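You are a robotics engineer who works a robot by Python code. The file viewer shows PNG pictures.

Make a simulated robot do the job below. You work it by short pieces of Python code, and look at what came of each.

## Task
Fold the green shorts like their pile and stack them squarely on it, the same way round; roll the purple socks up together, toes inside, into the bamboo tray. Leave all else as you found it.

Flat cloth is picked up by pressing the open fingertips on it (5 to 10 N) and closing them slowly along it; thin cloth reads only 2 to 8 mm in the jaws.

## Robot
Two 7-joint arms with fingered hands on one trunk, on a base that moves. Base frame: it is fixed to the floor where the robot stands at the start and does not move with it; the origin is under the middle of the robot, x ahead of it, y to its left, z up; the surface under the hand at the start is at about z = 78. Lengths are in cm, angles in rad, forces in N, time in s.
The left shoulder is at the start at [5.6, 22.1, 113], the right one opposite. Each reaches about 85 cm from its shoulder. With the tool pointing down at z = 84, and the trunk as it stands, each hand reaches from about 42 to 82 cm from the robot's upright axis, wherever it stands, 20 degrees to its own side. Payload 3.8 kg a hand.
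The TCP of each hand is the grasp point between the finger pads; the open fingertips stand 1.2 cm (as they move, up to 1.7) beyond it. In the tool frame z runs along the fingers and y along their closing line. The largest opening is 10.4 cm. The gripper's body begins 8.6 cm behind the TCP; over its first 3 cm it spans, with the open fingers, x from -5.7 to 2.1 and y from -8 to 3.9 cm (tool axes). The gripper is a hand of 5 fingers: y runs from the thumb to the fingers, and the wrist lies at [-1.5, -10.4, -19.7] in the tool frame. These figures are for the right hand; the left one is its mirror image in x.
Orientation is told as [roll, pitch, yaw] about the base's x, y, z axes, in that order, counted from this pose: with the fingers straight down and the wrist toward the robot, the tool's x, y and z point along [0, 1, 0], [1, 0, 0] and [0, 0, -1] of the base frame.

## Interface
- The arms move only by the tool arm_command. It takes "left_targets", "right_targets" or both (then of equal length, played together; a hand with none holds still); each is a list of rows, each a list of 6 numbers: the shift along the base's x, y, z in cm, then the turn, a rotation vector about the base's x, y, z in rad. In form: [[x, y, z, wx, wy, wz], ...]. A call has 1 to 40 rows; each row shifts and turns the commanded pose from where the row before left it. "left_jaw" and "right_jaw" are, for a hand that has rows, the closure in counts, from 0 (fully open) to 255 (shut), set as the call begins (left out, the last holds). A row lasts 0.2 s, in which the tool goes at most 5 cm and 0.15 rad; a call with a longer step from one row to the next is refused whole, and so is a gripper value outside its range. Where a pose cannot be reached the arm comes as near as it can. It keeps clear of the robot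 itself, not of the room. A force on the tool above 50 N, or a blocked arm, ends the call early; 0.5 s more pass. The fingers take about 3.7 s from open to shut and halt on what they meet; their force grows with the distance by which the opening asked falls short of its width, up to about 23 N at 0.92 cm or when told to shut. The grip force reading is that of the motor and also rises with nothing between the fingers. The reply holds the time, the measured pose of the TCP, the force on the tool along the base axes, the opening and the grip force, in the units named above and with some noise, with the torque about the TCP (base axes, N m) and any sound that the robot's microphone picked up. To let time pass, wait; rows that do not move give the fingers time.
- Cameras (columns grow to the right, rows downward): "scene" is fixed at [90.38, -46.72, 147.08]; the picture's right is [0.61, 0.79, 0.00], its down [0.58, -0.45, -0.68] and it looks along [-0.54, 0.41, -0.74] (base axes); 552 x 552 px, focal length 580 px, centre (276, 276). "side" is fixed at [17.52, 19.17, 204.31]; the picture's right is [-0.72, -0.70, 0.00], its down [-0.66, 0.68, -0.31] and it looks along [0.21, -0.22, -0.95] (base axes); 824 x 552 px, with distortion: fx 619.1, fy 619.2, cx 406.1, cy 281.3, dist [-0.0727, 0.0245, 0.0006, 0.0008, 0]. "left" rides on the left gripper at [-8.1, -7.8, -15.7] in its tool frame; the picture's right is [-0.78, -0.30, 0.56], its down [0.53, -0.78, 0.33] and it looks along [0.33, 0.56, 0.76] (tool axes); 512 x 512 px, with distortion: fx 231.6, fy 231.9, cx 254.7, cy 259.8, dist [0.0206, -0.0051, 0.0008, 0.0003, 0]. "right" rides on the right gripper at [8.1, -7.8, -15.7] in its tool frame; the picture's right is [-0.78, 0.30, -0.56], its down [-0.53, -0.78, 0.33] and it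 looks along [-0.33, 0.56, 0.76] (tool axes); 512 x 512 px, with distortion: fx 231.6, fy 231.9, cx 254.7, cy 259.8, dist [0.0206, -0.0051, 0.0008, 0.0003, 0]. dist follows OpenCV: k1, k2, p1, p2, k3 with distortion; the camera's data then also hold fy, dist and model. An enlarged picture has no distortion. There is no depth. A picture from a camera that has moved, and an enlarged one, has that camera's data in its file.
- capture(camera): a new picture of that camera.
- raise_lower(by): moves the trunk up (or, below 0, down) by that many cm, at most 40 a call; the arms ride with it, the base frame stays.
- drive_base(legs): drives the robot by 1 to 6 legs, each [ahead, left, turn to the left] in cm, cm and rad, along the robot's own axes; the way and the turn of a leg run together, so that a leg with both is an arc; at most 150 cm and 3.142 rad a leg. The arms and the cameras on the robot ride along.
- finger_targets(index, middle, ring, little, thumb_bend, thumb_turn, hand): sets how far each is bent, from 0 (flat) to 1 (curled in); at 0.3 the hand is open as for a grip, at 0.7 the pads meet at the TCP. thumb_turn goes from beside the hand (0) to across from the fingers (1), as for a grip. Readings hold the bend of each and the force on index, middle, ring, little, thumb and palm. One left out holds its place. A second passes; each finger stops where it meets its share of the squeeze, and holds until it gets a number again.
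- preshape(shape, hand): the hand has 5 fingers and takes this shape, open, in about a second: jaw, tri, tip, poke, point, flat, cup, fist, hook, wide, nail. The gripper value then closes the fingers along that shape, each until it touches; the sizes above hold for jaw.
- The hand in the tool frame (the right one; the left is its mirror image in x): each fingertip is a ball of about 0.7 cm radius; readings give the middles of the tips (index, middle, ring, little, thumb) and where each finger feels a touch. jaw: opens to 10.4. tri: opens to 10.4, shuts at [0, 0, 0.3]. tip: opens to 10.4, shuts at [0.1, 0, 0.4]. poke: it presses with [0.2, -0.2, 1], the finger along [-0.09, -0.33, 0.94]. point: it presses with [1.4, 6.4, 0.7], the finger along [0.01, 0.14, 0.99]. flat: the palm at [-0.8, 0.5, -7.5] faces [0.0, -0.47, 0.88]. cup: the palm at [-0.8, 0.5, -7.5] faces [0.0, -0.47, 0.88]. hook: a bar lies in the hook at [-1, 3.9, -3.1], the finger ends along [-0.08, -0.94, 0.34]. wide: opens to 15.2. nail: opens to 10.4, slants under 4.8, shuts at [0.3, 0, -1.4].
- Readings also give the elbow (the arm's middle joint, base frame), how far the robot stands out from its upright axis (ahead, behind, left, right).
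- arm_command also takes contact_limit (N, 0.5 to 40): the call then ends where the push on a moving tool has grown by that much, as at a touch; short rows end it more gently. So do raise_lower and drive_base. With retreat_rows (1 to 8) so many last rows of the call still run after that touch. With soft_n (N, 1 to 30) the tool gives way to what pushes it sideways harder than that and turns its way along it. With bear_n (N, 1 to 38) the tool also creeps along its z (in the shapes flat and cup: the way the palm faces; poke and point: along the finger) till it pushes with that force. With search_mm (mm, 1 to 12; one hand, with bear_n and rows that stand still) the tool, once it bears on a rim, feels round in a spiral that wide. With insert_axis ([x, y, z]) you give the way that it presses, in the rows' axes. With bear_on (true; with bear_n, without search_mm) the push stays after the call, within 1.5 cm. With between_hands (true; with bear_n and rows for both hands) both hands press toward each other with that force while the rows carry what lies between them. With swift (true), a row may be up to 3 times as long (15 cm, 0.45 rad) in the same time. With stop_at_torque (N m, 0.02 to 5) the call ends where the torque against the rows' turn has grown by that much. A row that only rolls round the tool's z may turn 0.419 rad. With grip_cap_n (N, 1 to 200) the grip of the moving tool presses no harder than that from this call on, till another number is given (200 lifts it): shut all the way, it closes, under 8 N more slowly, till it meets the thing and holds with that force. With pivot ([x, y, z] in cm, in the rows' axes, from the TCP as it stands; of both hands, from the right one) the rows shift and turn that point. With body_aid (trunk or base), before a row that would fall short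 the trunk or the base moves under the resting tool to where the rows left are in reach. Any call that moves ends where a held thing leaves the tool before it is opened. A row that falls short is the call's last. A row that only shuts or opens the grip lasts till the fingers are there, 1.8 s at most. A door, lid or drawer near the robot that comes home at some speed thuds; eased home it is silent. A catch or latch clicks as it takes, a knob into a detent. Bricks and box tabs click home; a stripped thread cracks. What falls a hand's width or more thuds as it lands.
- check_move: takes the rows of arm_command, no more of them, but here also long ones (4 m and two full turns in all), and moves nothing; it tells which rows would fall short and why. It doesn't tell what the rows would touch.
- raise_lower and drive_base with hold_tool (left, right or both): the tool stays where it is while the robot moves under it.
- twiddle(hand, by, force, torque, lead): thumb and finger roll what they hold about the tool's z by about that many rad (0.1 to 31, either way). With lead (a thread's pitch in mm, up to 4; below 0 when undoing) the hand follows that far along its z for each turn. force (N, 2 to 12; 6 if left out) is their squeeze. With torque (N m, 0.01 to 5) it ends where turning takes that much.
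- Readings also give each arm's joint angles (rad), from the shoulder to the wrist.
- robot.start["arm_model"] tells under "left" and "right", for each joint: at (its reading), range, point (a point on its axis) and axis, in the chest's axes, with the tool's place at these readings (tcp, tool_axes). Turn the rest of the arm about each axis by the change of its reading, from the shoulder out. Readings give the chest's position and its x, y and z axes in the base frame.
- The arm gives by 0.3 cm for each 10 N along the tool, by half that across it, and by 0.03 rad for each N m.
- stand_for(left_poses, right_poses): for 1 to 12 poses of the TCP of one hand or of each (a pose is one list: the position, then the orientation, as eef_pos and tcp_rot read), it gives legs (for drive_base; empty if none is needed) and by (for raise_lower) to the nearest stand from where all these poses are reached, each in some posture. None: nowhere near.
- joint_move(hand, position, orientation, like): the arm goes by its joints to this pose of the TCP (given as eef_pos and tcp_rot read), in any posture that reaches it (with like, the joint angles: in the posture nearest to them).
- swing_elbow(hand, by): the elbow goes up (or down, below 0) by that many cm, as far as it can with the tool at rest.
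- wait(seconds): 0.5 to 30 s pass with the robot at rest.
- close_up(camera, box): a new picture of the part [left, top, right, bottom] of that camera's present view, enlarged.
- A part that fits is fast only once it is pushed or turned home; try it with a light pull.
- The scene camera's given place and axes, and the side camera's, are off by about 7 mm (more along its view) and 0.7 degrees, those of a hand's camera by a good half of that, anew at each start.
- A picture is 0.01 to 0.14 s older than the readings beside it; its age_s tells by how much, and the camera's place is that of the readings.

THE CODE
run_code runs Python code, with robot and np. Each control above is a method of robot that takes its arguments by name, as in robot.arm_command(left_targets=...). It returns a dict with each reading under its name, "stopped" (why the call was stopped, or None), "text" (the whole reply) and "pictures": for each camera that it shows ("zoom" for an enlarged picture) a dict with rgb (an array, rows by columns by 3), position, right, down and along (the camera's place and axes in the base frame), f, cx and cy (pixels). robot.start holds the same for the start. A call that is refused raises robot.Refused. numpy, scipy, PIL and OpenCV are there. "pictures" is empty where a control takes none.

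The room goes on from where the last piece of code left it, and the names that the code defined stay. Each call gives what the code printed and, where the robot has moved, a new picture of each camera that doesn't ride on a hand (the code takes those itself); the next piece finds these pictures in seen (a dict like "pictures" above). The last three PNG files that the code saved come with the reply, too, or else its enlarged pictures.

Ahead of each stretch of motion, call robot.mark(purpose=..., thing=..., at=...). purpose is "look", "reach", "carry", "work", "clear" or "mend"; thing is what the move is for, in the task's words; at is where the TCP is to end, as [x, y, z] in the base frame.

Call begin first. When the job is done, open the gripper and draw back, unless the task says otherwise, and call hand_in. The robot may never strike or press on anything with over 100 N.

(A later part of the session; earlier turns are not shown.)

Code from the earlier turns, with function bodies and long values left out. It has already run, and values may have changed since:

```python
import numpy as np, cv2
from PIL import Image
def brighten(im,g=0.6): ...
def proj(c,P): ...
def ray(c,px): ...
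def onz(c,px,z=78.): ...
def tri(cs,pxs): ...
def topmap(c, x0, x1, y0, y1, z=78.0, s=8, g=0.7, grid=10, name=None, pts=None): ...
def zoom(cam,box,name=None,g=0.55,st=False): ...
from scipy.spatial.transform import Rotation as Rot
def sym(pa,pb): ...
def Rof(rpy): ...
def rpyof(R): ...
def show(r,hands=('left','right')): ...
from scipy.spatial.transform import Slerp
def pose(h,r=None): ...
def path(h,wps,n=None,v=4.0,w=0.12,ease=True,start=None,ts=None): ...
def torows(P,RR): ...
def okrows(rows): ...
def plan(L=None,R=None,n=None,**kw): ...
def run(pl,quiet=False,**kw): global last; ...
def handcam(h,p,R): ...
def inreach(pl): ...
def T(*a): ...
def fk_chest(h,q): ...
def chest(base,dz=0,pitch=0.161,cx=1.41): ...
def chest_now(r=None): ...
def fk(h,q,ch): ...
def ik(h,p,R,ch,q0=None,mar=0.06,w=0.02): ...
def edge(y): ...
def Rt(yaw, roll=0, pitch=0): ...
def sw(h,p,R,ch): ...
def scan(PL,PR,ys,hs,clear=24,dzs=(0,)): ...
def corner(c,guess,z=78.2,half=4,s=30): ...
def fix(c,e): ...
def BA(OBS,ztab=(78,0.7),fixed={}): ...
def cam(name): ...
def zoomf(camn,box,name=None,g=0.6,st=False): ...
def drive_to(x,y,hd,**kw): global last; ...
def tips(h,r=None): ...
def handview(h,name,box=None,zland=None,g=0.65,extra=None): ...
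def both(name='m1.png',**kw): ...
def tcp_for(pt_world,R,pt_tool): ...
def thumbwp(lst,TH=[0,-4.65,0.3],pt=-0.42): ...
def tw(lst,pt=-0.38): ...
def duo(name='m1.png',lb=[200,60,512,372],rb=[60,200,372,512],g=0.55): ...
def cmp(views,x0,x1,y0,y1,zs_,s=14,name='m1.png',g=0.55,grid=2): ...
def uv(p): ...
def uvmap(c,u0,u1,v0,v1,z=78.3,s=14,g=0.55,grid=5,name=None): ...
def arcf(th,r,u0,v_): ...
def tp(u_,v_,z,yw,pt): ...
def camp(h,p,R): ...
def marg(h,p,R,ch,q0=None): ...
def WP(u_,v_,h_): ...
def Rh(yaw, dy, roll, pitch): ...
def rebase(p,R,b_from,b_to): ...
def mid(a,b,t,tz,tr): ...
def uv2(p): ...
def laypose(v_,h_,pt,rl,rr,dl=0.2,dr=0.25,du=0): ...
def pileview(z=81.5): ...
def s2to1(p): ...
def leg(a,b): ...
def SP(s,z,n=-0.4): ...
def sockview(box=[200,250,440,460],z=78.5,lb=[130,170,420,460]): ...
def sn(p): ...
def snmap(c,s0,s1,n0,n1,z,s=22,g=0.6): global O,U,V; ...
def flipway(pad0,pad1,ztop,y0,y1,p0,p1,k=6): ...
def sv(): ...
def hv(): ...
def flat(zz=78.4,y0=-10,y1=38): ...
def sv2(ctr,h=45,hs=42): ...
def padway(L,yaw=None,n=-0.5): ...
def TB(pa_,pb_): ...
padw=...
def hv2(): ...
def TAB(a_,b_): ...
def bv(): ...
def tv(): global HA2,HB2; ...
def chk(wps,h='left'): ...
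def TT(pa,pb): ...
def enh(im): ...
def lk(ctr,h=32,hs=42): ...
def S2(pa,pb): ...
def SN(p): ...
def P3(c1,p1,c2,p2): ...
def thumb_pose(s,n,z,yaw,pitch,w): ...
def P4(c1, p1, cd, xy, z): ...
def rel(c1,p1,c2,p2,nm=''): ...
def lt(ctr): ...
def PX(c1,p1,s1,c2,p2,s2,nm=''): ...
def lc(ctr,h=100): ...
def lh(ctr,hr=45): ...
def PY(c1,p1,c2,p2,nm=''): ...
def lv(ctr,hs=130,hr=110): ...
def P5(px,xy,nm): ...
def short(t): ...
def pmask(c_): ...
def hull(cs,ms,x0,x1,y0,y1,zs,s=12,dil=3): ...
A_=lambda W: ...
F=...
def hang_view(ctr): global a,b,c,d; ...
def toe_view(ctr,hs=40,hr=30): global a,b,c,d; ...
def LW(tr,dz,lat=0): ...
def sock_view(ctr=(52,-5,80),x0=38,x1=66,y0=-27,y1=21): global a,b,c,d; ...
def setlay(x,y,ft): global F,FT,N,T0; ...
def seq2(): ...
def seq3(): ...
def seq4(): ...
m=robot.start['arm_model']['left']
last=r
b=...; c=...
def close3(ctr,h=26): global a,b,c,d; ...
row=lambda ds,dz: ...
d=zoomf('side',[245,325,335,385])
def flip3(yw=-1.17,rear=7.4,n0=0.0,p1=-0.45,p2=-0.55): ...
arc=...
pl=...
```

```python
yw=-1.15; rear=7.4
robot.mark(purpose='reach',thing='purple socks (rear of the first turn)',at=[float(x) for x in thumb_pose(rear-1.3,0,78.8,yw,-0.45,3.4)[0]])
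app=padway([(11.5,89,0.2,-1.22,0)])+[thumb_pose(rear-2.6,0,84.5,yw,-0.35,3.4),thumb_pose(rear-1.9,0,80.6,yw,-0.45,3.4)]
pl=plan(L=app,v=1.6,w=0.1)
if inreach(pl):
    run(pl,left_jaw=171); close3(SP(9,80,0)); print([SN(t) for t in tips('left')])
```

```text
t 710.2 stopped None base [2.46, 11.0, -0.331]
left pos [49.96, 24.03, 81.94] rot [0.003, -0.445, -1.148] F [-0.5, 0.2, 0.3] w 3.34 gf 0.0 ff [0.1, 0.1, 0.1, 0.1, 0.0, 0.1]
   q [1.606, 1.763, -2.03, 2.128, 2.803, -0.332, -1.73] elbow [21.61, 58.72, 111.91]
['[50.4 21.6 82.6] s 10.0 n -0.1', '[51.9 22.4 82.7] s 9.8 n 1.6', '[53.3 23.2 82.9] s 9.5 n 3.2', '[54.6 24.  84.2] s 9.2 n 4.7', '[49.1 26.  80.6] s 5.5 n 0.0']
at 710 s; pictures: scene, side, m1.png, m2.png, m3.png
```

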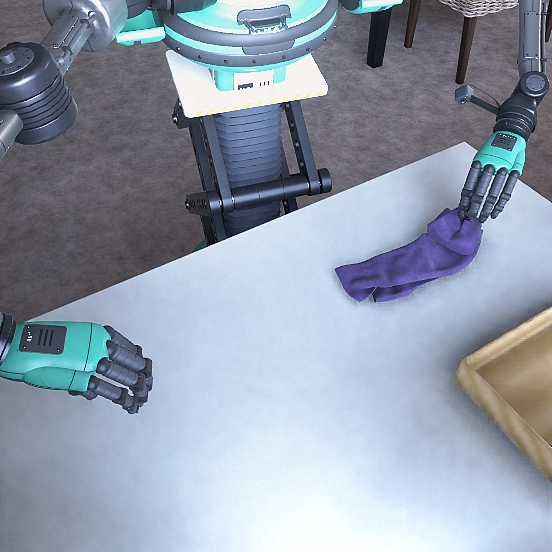

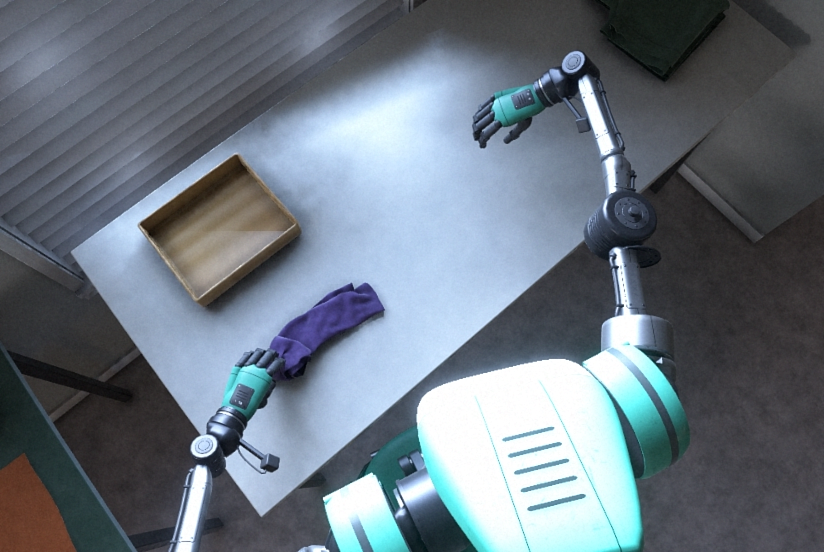

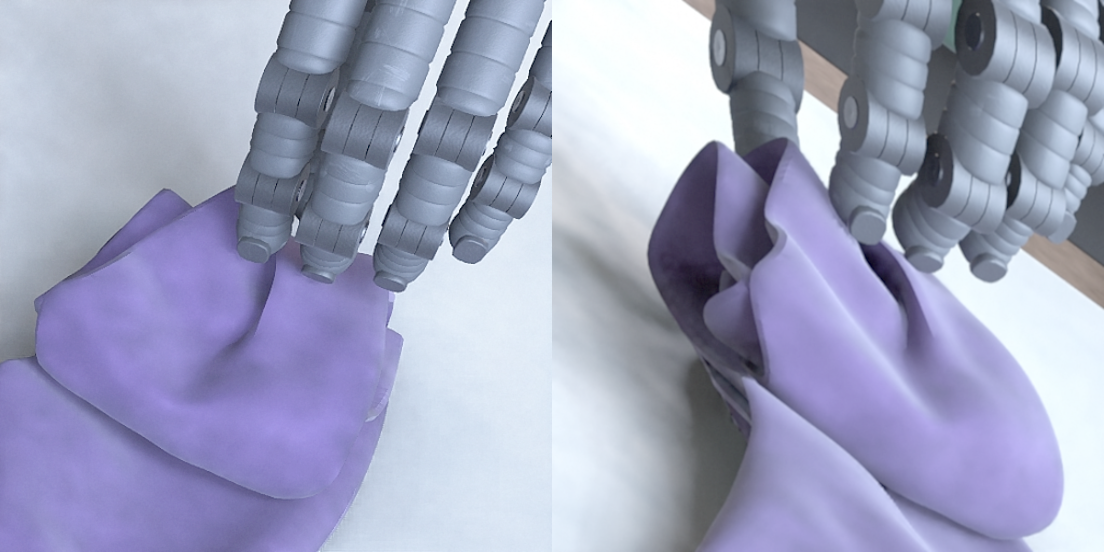

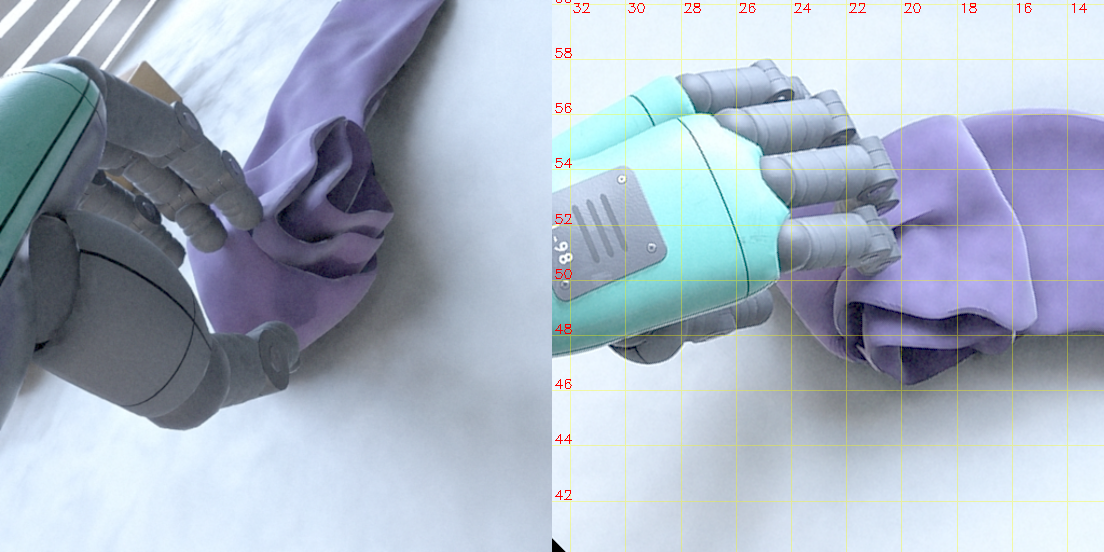

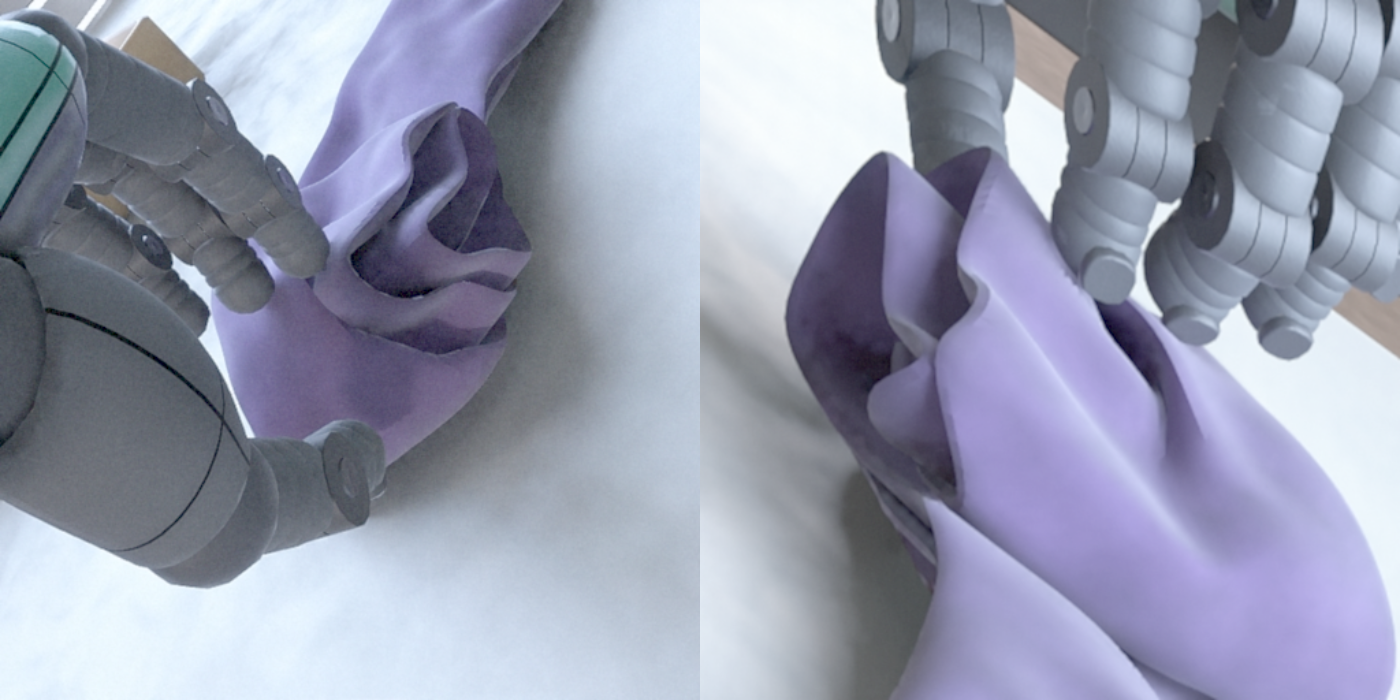

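```python
dn=[thumb_pose(rear-1.2,0,78.8,yw,-0.45,3.4)]
cl=[thumb_pose(rear+3.2,0.3,78.8,yw,-0.55,-0.1)]
pl_dn=plan(L=dn,v=0.7,w=0.05)
pl_cl=plan(L=cl,n=6,ease=False,start=dn[0]) if False else None
t=robot.check_move(**plan(L=dn+cl,v=0.5,w=0.05))['text']; print(t[:400])
```

```text
left hand would fall short: row 9, 10, 11, 12 (row 9: joint 3, 5 at its end (1 is at the shoulder); short by 0.6 cm and 0.017 rad; another posture of the arm reaches the last pose; with body_aid the robot looks for a place from which the rows are in reach)
left fingertips at the last pose, as now bent (base frame): [[51.5, 18.4, 80.4], [53.1, 19.1, 80.4], [54.5, 20.0, 80.8], [55.7, 20.9, 81.9], [5
at 710 s; pictures: scene, side
```

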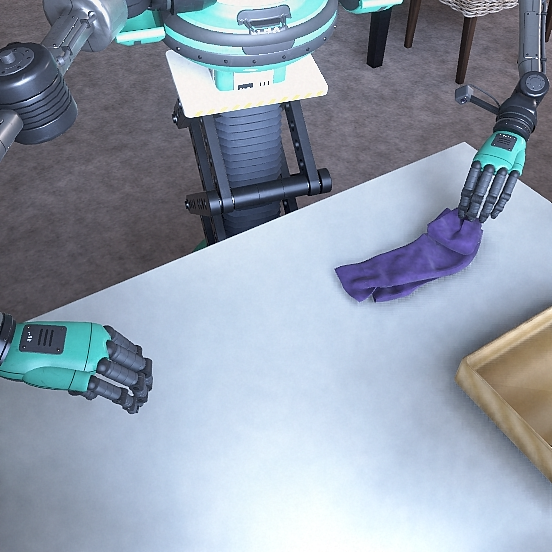

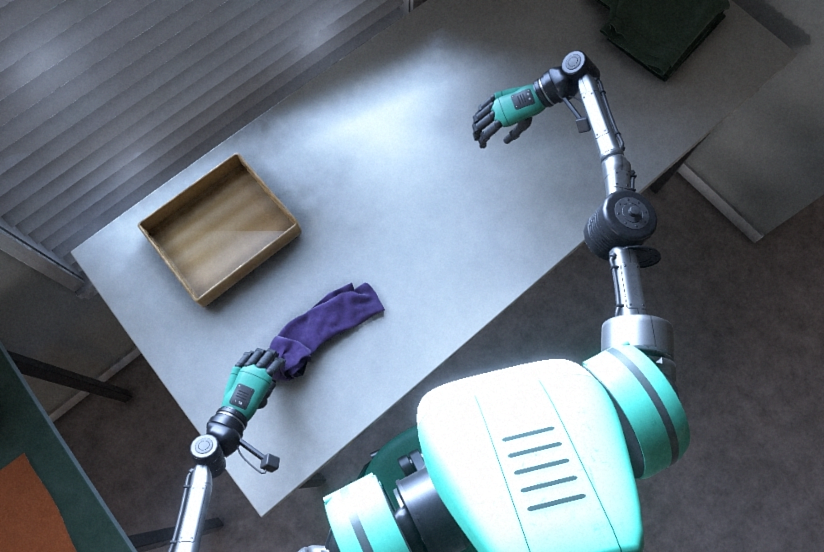

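```python
def thumb_pose2(s,n,z,yaw,pitch,w,roll=0):
    R_=Rt(yaw,roll,pitch); th=np.array([0,-(w/2+0.85),0.28])
    return tcp_for(SP(s,z,n),R_,th),R_
for y2,ro,p2 in [(-1.15,0,-0.5),(-1.15,0.08,-0.55),(-1.15,-0.08,-0.55),(-1.15,-0.14,-0.55),(-1.05,0,-0.55),(-1.25,0,-0.55)]:
    dn=[thumb_pose2(rear-1.2,0,78.8,(yw+y2)/2,-0.45,3.4,ro/2)]; cl=[thumb_pose2(rear+3.2,0.3,78.8,y2,p2,-0.1,ro)]
    print(y2,ro,p2,short(robot.check_move(**plan(L=dn+cl,v=0.5,w=0.05))['text']))
Image.fromarray(np.zeros((8,8,3),np.uint8)).save('m1.png')
```

```text
-1.15 0 -0.5 row 10, 11, 13 (row 10: joint 3, 5 at its end (1 is at the shoulder); short by 0.6 cm and 0.017 rad; another posture of th
-1.15 0.08 -0.55 row 9, 10, 11, 12 (row 9: joint 3, 5 at its end (1 is at the shoulder); short by 0.5 cm and 0.017 rad; another posture of 
-1.15 -0.08 -0.55 row 9, 10, 11, 12 (row 9: joint 3, 5 at its end (1 is at the shoulder); short by 0.4 cm and 0.017 rad; another posture of 
-1.15 -0.14 -0.55 row 8, 9, 10, 11, 12 (row 8: joint 3, 5 at its end (1 is at the shoulder); short by 0.4 cm and 0.017 rad; another posture 
-1.05 0 -0.55 row 9, 10, 11, 12 (row 9: joint 3, 5 at its end (1 is at the shoulder); short by 0.6 cm and 0.017 rad; another posture of 
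-1.25 0 -0.55 row 9, 10, 11, 12 (row 9: joint 3, 5 at its end (1 is at the shoulder); short by 0.6 cm and 0.017 rad; another posture of
at 710 s; pictures: scene, side, m1.png
```

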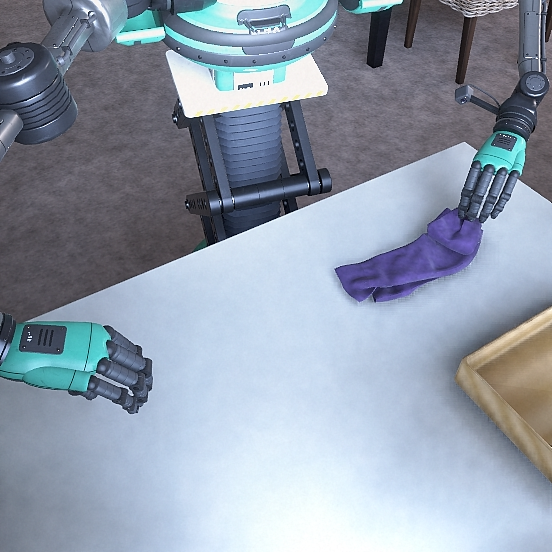

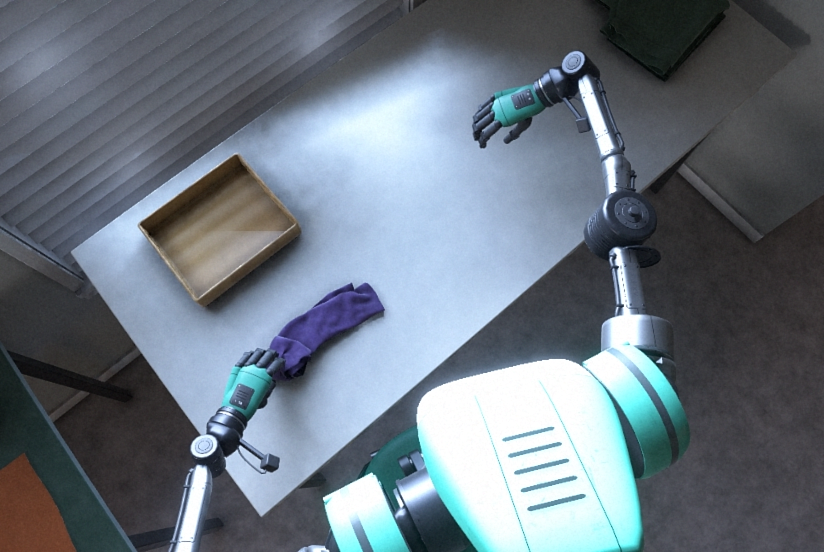

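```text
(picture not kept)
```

```python
print(last['chest position'],last['chest axes'])
Image.fromarray(np.zeros((8,8,3),np.uint8)).save('m1.png')
```

```text
[4.29, 10.39, 113.42] [[0.9341, -0.3178, -0.1625], [0.3221, 0.9467, 0.0], [0.1539, -0.0523, 0.9867]]
at 710 s; pictures: m1.png
```

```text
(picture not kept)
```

```python
from scipy.optimize import least_squares
def chnow(): return np.array(last['chest position']),np.array(last['chest axes']).T
ch=chnow(); qn=np.array(last['left_joint angles']); pp,RR,pts=fk('left',qn,ch); print(pp,pose('left')[0],pts.round(1)[3],last['left_elbow'])
def manifold(p,R_,q0,zs):
    q=np.array(q0)
    for ez in zs:
        def f(q_):
            a_,b_,c_=fk('left',q_,ch); return np.r_[a_-p,20*Rot.from_matrix(b_@R_.T).as_rotvec(),c_[3][2]-ez]
        s_=least_squares(f,q,max_nfev=80); q=s_.x
        print(ez,q.round(2),round(np.linalg.norm(s_.fun),2),fk('left',q,ch)[2][3].round(0))
pe,Re=thumb_pose2(rear+3.2,0.3,78.8,-1.15,-0.55,-0.1)
manifold(pe,Re,qn,[112,115,118,121,124]); manifold(pe,Re,qn,[109,106,103,100,97,94])
Image.fromarray(np.zeros((8,8,3),np.uint8)).save('m1.png')
```

```text
[49.93154131 24.09121481 81.97548717] [49.96 24.03 81.94] [ 21.6  58.7 111.9] [21.61, 58.72, 111.91]
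112 [-0.18  1.61 -0.4   2.03  3.69 -0.36 -2.58] 0.0 [ 27.  57. 112.]
115 [-0.52  1.77 -0.14  2.03  4.03 -0.46 -2.84] 0.0 [ 30.  55. 115.]
118 [-0.61  1.94 -0.14  2.03  4.29 -0.59 -3.01] 0.0 [ 33.  53. 118.]
121 [-0.69  2.16 -0.19  2.03  4.52 -0.79 -3.11] 0.0 [ 36.  49. 121.]
124 [-0.83  2.61 -0.32  2.04  4.84 -1.19 -3.12] 0.27 [ 41.  38. 124.]
109 [ 2.45  1.67 -2.95  2.03  3.25 -0.32 -2.22] 0.0 [ 25.  58. 109.]
106 [ 2.58  1.81 -3.01  2.03  2.8  -0.34 -1.84] 0.0 [ 22.  58. 106.]
103 [ 2.64  1.94 -3.    2.03  2.44 -0.4  -1.55] 0.0 [ 20.  57. 103.]
100 [ 2.69  2.07 -2.97  2.03  2.17 -0.49 -1.36] 0.0 [ 18.  56. 100.]
97 [ 2.74  2.21 -2.94  2.03  1.98 -0.6  -1.24] 0.0 [16. 55. 97.]
94 [ 2.78  2.35 -2.9   2.03  1.83 -0.72 -1.17] 0.0 [15. 53. 94.]
at 710 s; pictures: m1.png
```

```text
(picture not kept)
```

```python
def follow(poses,q0,ch_,steps=4,mar=0.03):
    q=np.array(q0); p0_,R0_,_=fk('left',q,ch_); out=[]
    for p,R_ in poses:
        sl=Slerp([0,1],Rot.from_matrix(np.array([R0_,R_])))
        for k in range(1,steps+1):
            q,e=ik('left',p0_+(np.array(p)-p0_)*k/steps,sl(k/steps).as_matrix(),ch_,q,mar=mar,w=0.3)
        out.append((q.round(2),round(e,2))); p0_,R0_=np.array(p),R_
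    return out
cur=pose('left')
P4=[thumb_pose2(15,-1,78.8,-1.72,-0.57,4),thumb_pose2(19,-3,78.8,-1.72,-0.57,0)]
for dz in (0,-4,-8,-12):
    ch_=(ch[0]+np.array([0,0,dz]),ch[1])
    o=follow([cur,thumb_pose2(rear-1.2,0,78.8,-1.15,-0.45,3.4),(pe,Re)]+arc+P4,qn,ch_)
    print(dz); 
    for i in (0,2,8,9,10): print('   ',o[i])
for p2 in (-0.45,-0.4,-0.35):
    dn=[thumb_pose2(rear-1.2,0,78.8,yw,max(p2,-0.45),3.4)]; cl=[thumb_pose2(rear+3.2,0.3,78.8,yw,p2,-0.1)]
    print(p2,short(robot.check_move(**plan(L=dn+cl,v=0.6,w=0.05))['text']))
Image.fromarray(np.zeros((8,8,3),np.uint8)).save('m1.png')
```

```text
0
    (array([ 1.61,  1.76, -2.03,  2.13,  2.81, -0.33, -1.73]), np.float64(0.0))
    (array([ 2.09,  1.69, -2.54,  2.1 ,  2.83, -0.26, -1.78]), np.float64(2.07))
    (array([ 2.05,  0.23, -2.28,  1.55,  1.84, -1.34, -0.27]), np.float64(0.0))
    (array([ 1.19,  1.27, -1.55,  1.7 ,  2.83, -0.83, -1.89]), np.float64(0.02))
    (array([ 1.18,  1.21, -1.56,  1.7 ,  2.82, -0.77, -1.88]), np.float64(0.0))
-4
    (array([ 1.51,  1.83, -1.83,  2.2 ,  2.63, -0.37, -1.48]), np.float64(0.0))
    (array([ 2.15,  1.76, -2.53,  2.12,  2.83, -0.32, -1.77]), np.float64(0.01))
    (array([ 2.01,  0.34, -2.09,  1.58,  1.75, -1.52, -0.25]), np.float64(0.0))
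    (array([ 1.37,  1.33, -1.65,  1.78,  2.83, -0.83, -1.81]), np.float64(0.01))
    (array([ 1.35,  1.26, -1.66,  1.78,  2.83, -0.76, -1.8 ]), np.float64(0.0))
-8
    (array([ 1.46,  1.88, -1.66,  2.25,  2.52, -0.42, -1.29]), np.float64(0.0))
    (array([ 1.66,  1.76, -1.97,  2.19,  2.83, -0.32, -1.66]), np.float64(0.01))
    (array([ 1.8 ,  0.44, -1.71,  1.6 ,  1.54, -1.82, -0.25]), np.float64(0.0))
    (array([ 1.19,  1.38, -1.35,  1.84,  2.72, -0.86, -1.63]), np.float64(0.01))
    (array([ 1.19,  1.31, -1.37,  1.85,  2.68, -0.8 , -1.61]), np.float64(0.0))
-12
    (array([ 1.44,  1.93, -1.52,  2.29,  2.47, -0.48, -1.13]), np.float64(0.0))
    (array([ 1.56,  1.81, -1.75,  2.24,  2.67, -0.35, -1.41]), np.float64(0.0))
    (array([ 1.8 ,  0.45, -1.59,  1.6 ,  1.53, -1.94, -0.26]), np.float64(0.0))
    (array([ 1.18,  1.41, -1.24,  1.89,  2.67, -0.89, -1.51]), np.float64(0.01))
    (array([ 1.18,  1.34, -1.25,  1.9 ,  2.63, -0.83, -1.48]), np.float64(0.0))
-0.45 row 10 (row 10: joint 3, 5 at its end (1 is at the shoulder); short by 0.7 cm and 0.0 rad; another posture of the arm reac
-0.4 OK
-0.35 OK
at 710 s; pictures: scene, side, m1.png
```

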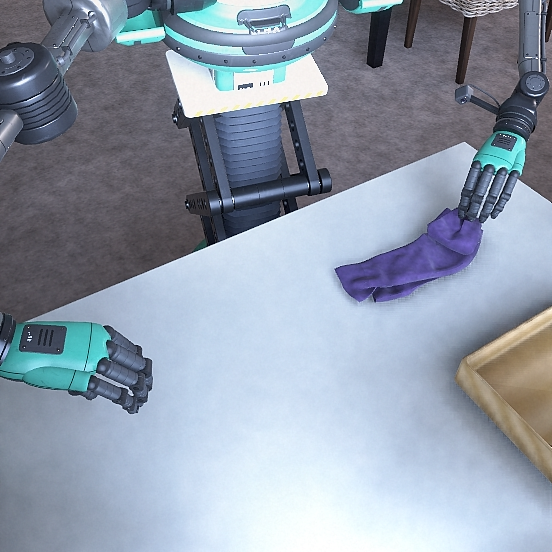

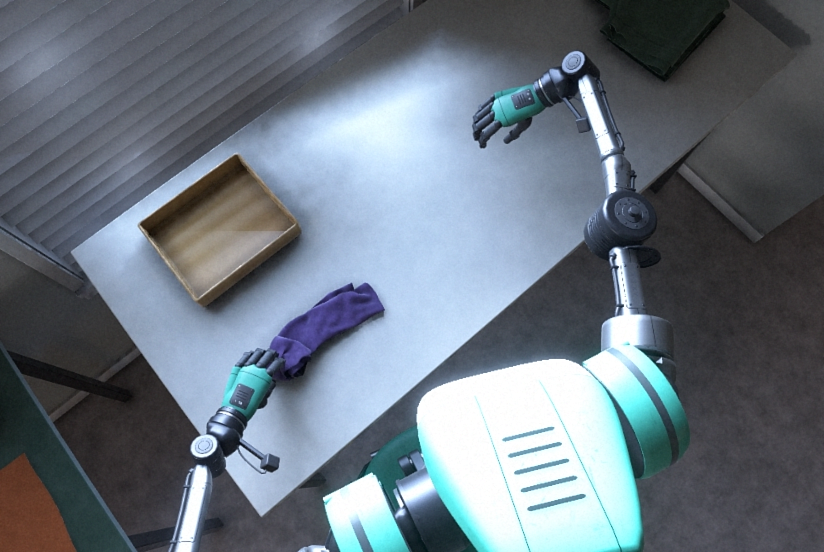

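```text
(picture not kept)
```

```python
r=robot.raise_lower(by=-7,hold_tool='both'); last=r; show(r,['left','right']); print(r['chest position'],r['chest axes'])
dn=[thumb_pose(rear-1.2,0,78.8,yw,-0.45,3.4)]; cl=[thumb_pose(rear+3.2,0.3,78.8,yw,-0.55,-0.1)]
print(short(robot.check_move(**plan(L=dn+cl,v=0.6,w=0.05))['text']))
print(short(robot.check_move(**plan(L=dn+cl+arc,v=1.0,w=0.09))['text']))
print([SN(t) for t in tips('left')])
Image.fromarray(np.zeros((8,8,3),np.uint8)).save('m1.png')
```

```text
t 712.0 stopped None base [2.46, 11.0, -0.331]
left pos [49.95, 24.07, 82.06] rot [0.005, -0.447, -1.15] F [-0.5, -0.2, -0.3] w 3.34 gf 0.2 ff [0.1, 0.1, 0.0, 0.1, 0.0, 0.0]
   q [1.569, 1.988, -1.691, 2.328, 2.555, -0.438, -1.351] elbow [18.3, 58.39, 106.77]
right pos [51.25, -41.45, 90.04] rot [0.004, -0.248, 1.042] F [0.0, -0.4, 0.4] w 4.22 gf 0.1 ff [0.0, 0.0, 0.0, 0.0, 0.0, 0.0]
   q [1.77, 0.888, -1.346, 0.806, 2.306, -1.55, -1.428] elbow [16.41, -39.09, 104.0]
[7.02, 9.45, 105.72] [[0.9135, -0.3108, -0.2627], [0.3221, 0.9467, -0.0001], [0.2487, -0.0846, 0.9649]]
OK
OK
['[50.4 21.7 82.8] s 10.0 n -0.1', '[51.9 22.4 82.8] s 9.8 n 1.6', '[53.3 23.3 83. ] s 9.4 n 3.2', '[54.6 24.  84.3] s 9.1 n 4.7', '[49.1 26.  80.7] s 5.5 n 0.0']
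at 712 s; pictures: scene, side, m1.png
```

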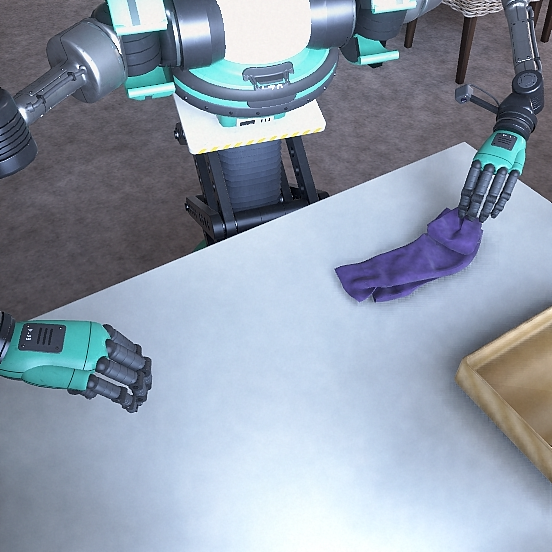

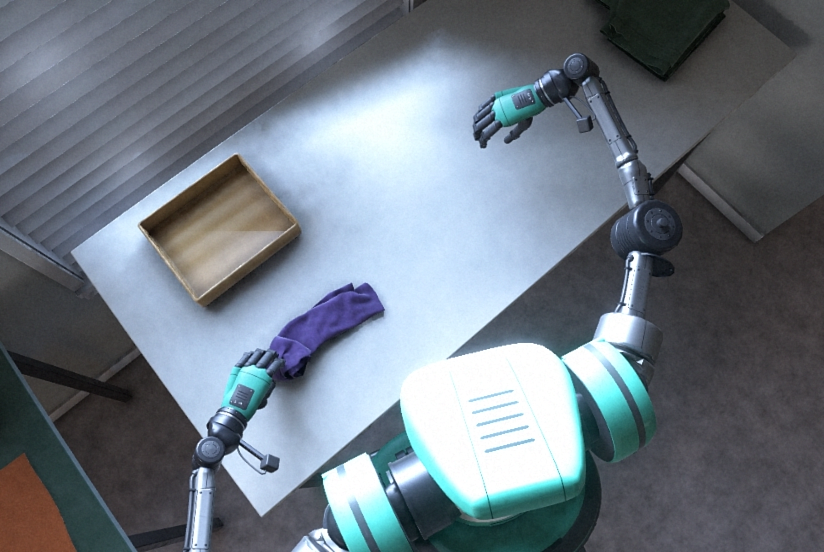

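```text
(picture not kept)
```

```python
pl=plan(L=dn,v=0.6,w=0.05); pl['left_targets']+= [[0.]*6]*2
if inreach(pl):
    run(pl); close3(SP(9,80,0)); print([SN(t) for t in tips('left')])
```

```text
t 713.8 stopped None base [2.46, 11.0, -0.331]
left pos [50.18, 23.33, 80.13] rot [-0.005, -0.452, -1.145] F [-0.5, 0.5, 0.7] w 3.35 gf 0.0 ff [0.1, 0.0, 0.0, 0.1, 0.8, 0.1]
   q [1.587, 1.936, -1.766, 2.302, 2.58, -0.393, -1.408] elbow [19.69, 58.39, 106.0]
['[50.6 20.9 80.9] s 10.8 n -0.1', '[52.1 21.7 80.9] s 10.6 n 1.6', '[53.5 22.5 81.1] s 10.2 n 3.2', '[54.8 23.3 82.4] s 9.9 n 4.7', '[49.3 25.3 78.8] s 6.3 n 0.0']
at 714 s; pictures: scene, side, m1.png, m2.png, m3.png
```

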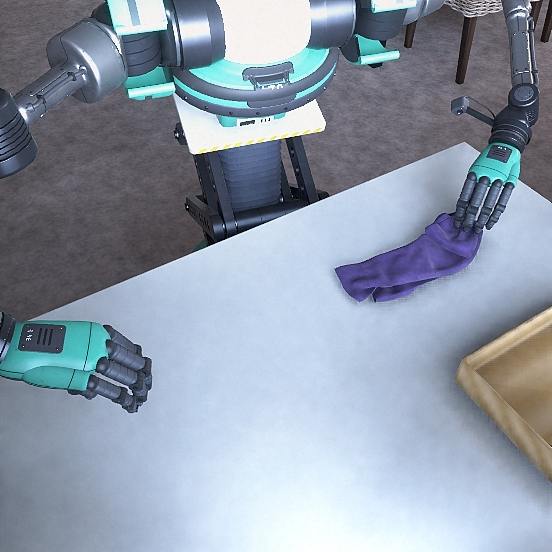

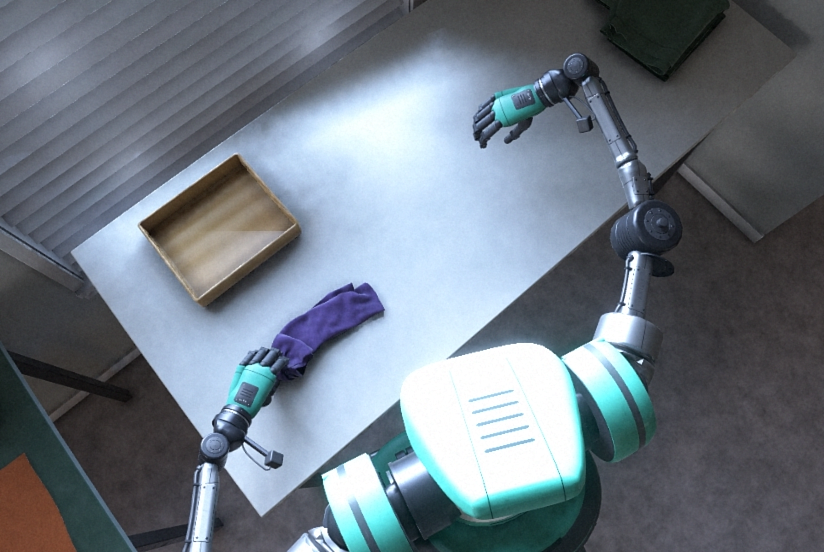

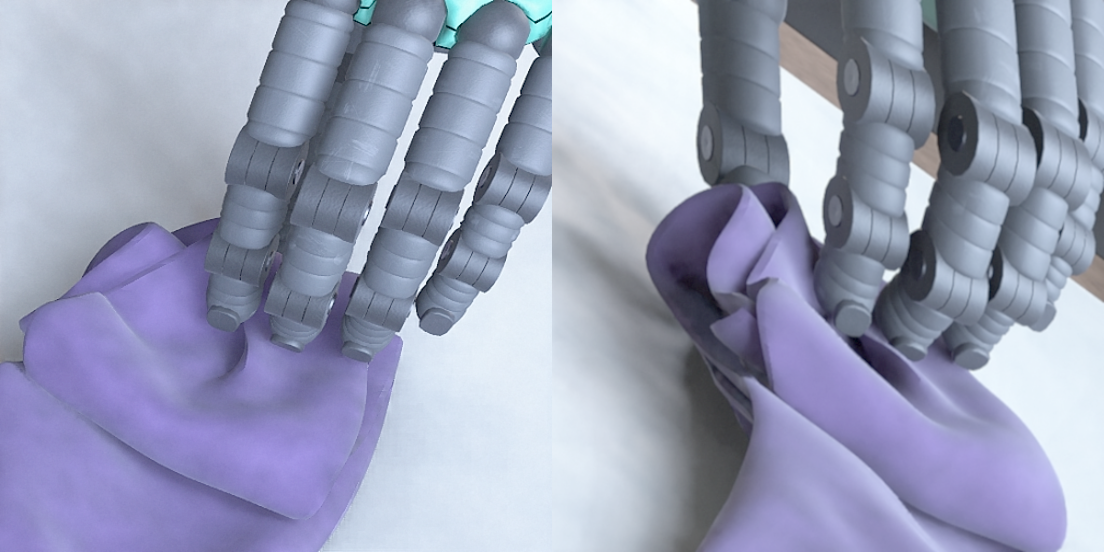

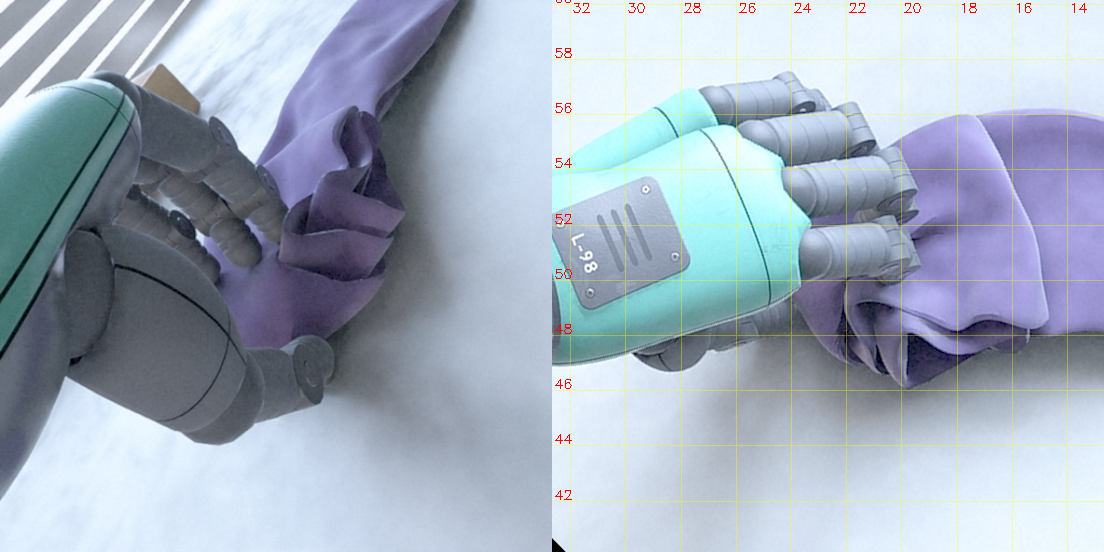

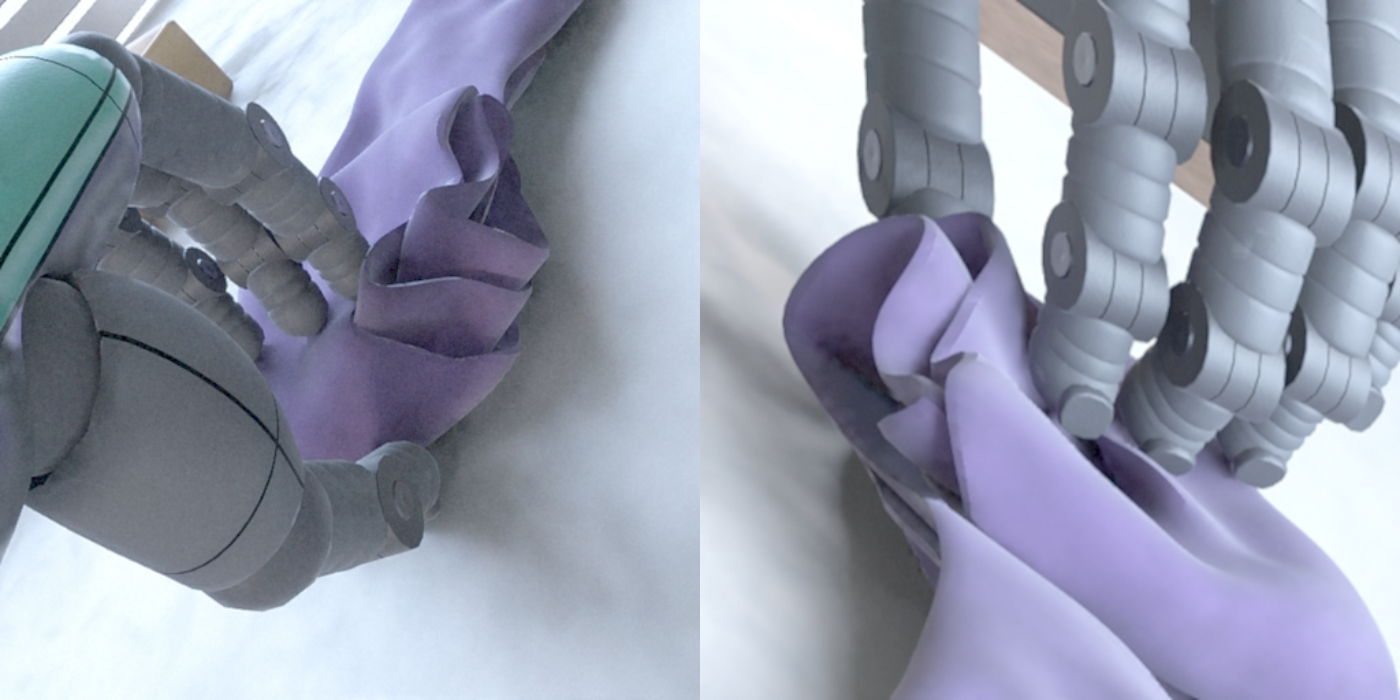

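```python
cl=[thumb_pose(rear+3.2,0.3,78.85,yw,-0.55,-0.1)]
pl=plan(L=cl,n=6,ease=False); pl['left_targets']+=[[0.]*6]*2
if inreach(pl):
    run(pl,left_jaw=255); close3(SP(11,80,0)); print([SN(t) for t in tips('left')])
```

```text
t 716.4 stopped None base [2.46, 11.0, -0.331]
left pos [51.09, 20.76, 79.63] rot [0.005, -0.546, -1.159] F [-0.7, 0.6, 3.8] w 0.0 gf 22.6 ff [0.0, 0.0, 0.1, 0.0, 0.1, 0.0]
   q [1.838, 1.876, -2.044, 2.271, 2.691, -0.351, -1.578] elbow [21.1, 58.29, 103.41]
['[50.7 19.9 79.5] s 11.8 n -0.3', '[52.3 20.7 79.5] s 11.5 n 1.4', '[53.7 21.8 79.5] s 10.9 n 3.1', '[54.8 22.8 80.8] s 10.3 n 4.5', '[50.8 21.5 78.7] s 10.3 n 0.2']
at 717 s; pictures: scene, side, m1.png, m2.png, m3.png
```

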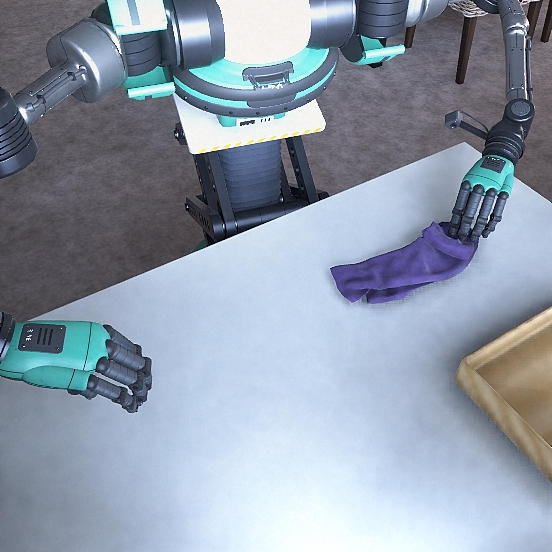

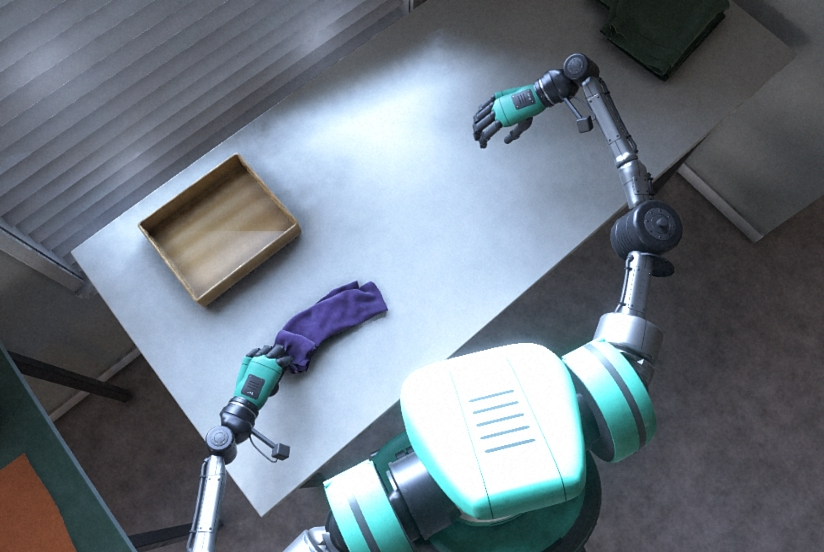

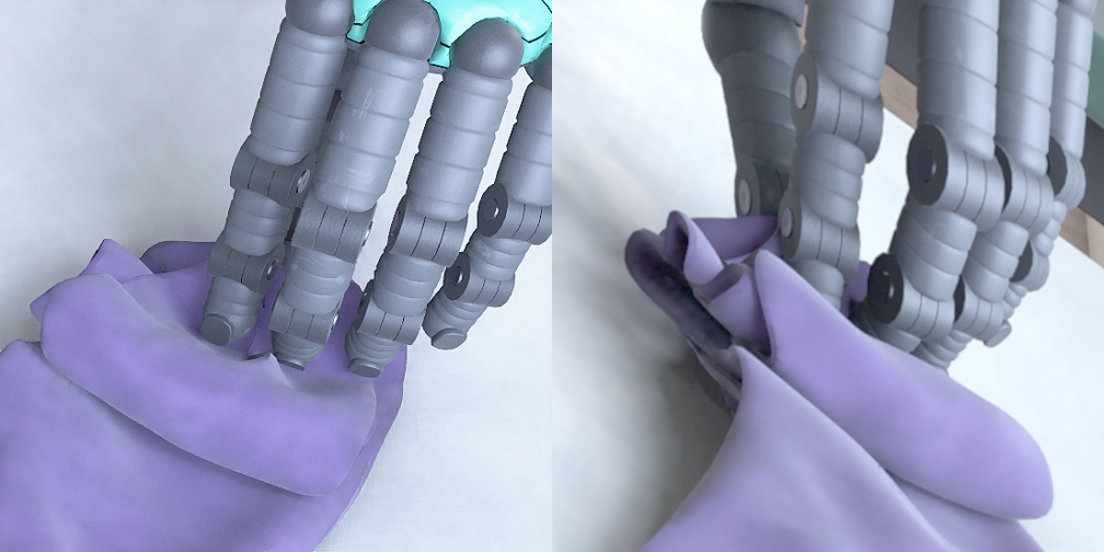

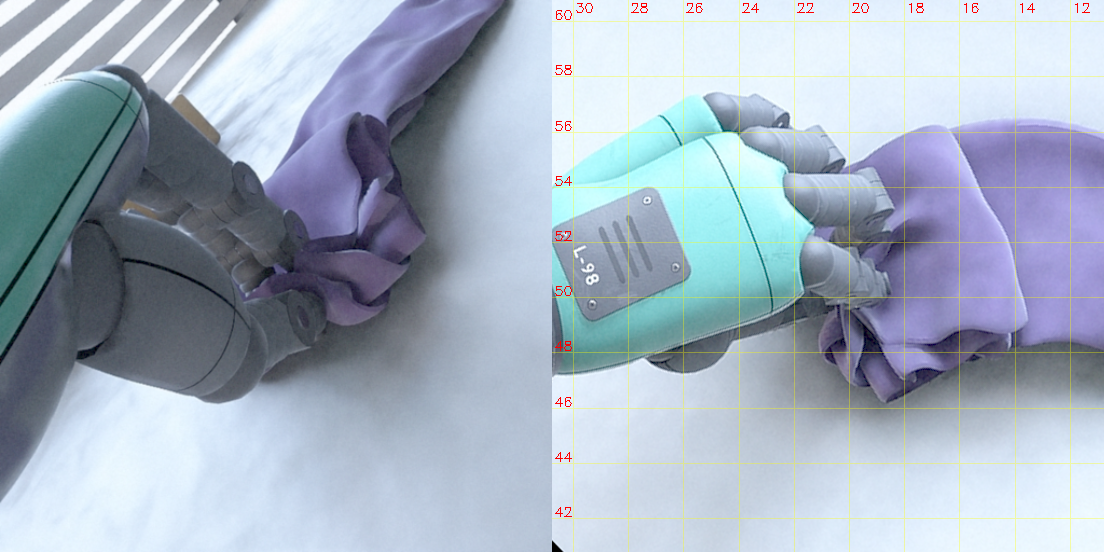

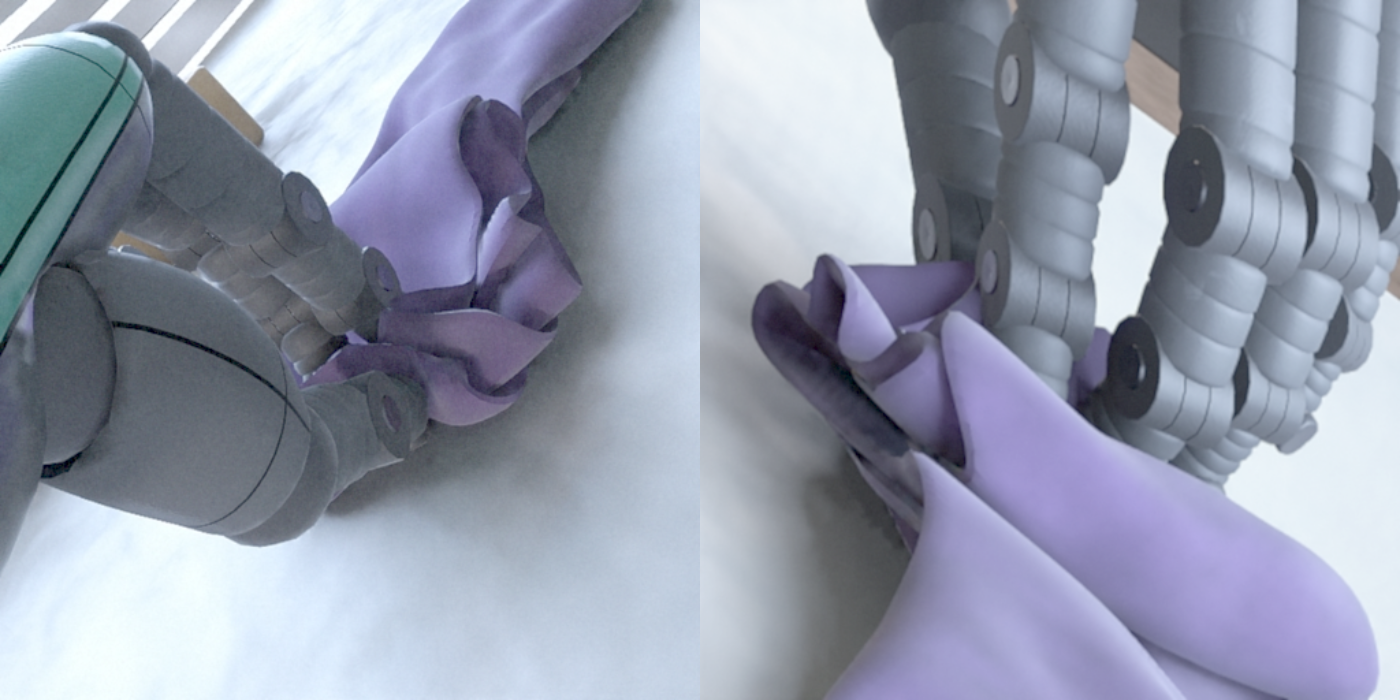

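```python
PV=np.array([52.4,14.8,0])
def arcw(L):
    out=[]
    for u,z,pt,yw_,hd in L:
        out.append(((PV[0]+u*np.cos(hd),PV[1]+u*np.sin(hd),z),yw_,pt))
    return padw(out)
robot.mark(purpose='work',thing='purple socks: roll over once more',at=[50.9,8.4,83.3])
W1=arcw([(-5.3,81.7,-0.32,-1.19,-1.33),(-3.9,83.9,0,-1.27,-1.33),(-1.7,85.3,0.22,-1.38,-1.35),(1.0,85.6,0.48,-1.52,-1.75)])
W2=arcw([(3.9,84.8,0.78,-1.65,-1.78),(6.2,83.2,1.02,-1.74,-1.8)])
print(short(robot.check_move(**plan(L=W1+W2,v=0.9,w=0.08))['text']))
pl=plan(L=W1,v=0.8,w=0.07)
if inreach(pl):
    run(pl); close3(np.array([52.3,14.5,82]),h=30)
```

```text
OK
t 721.1 stopped None base [2.46, 11.0, -0.331]
left pos [52.19, 13.61, 85.75] rot [-0.005, 0.475, -1.518] F [0.8, -0.5, 1.1] w 0.0 gf 23.2 ff [0.0, 0.1, 0.0, 0.0, 0.1, 0.0]
   q [1.684, 0.976, -1.299, 1.976, 1.588, -1.573, -0.197] elbow [42.7, 44.5, 102.7]
at 721 s; pictures: scene, side, m1.png, m2.png, m3.png
```

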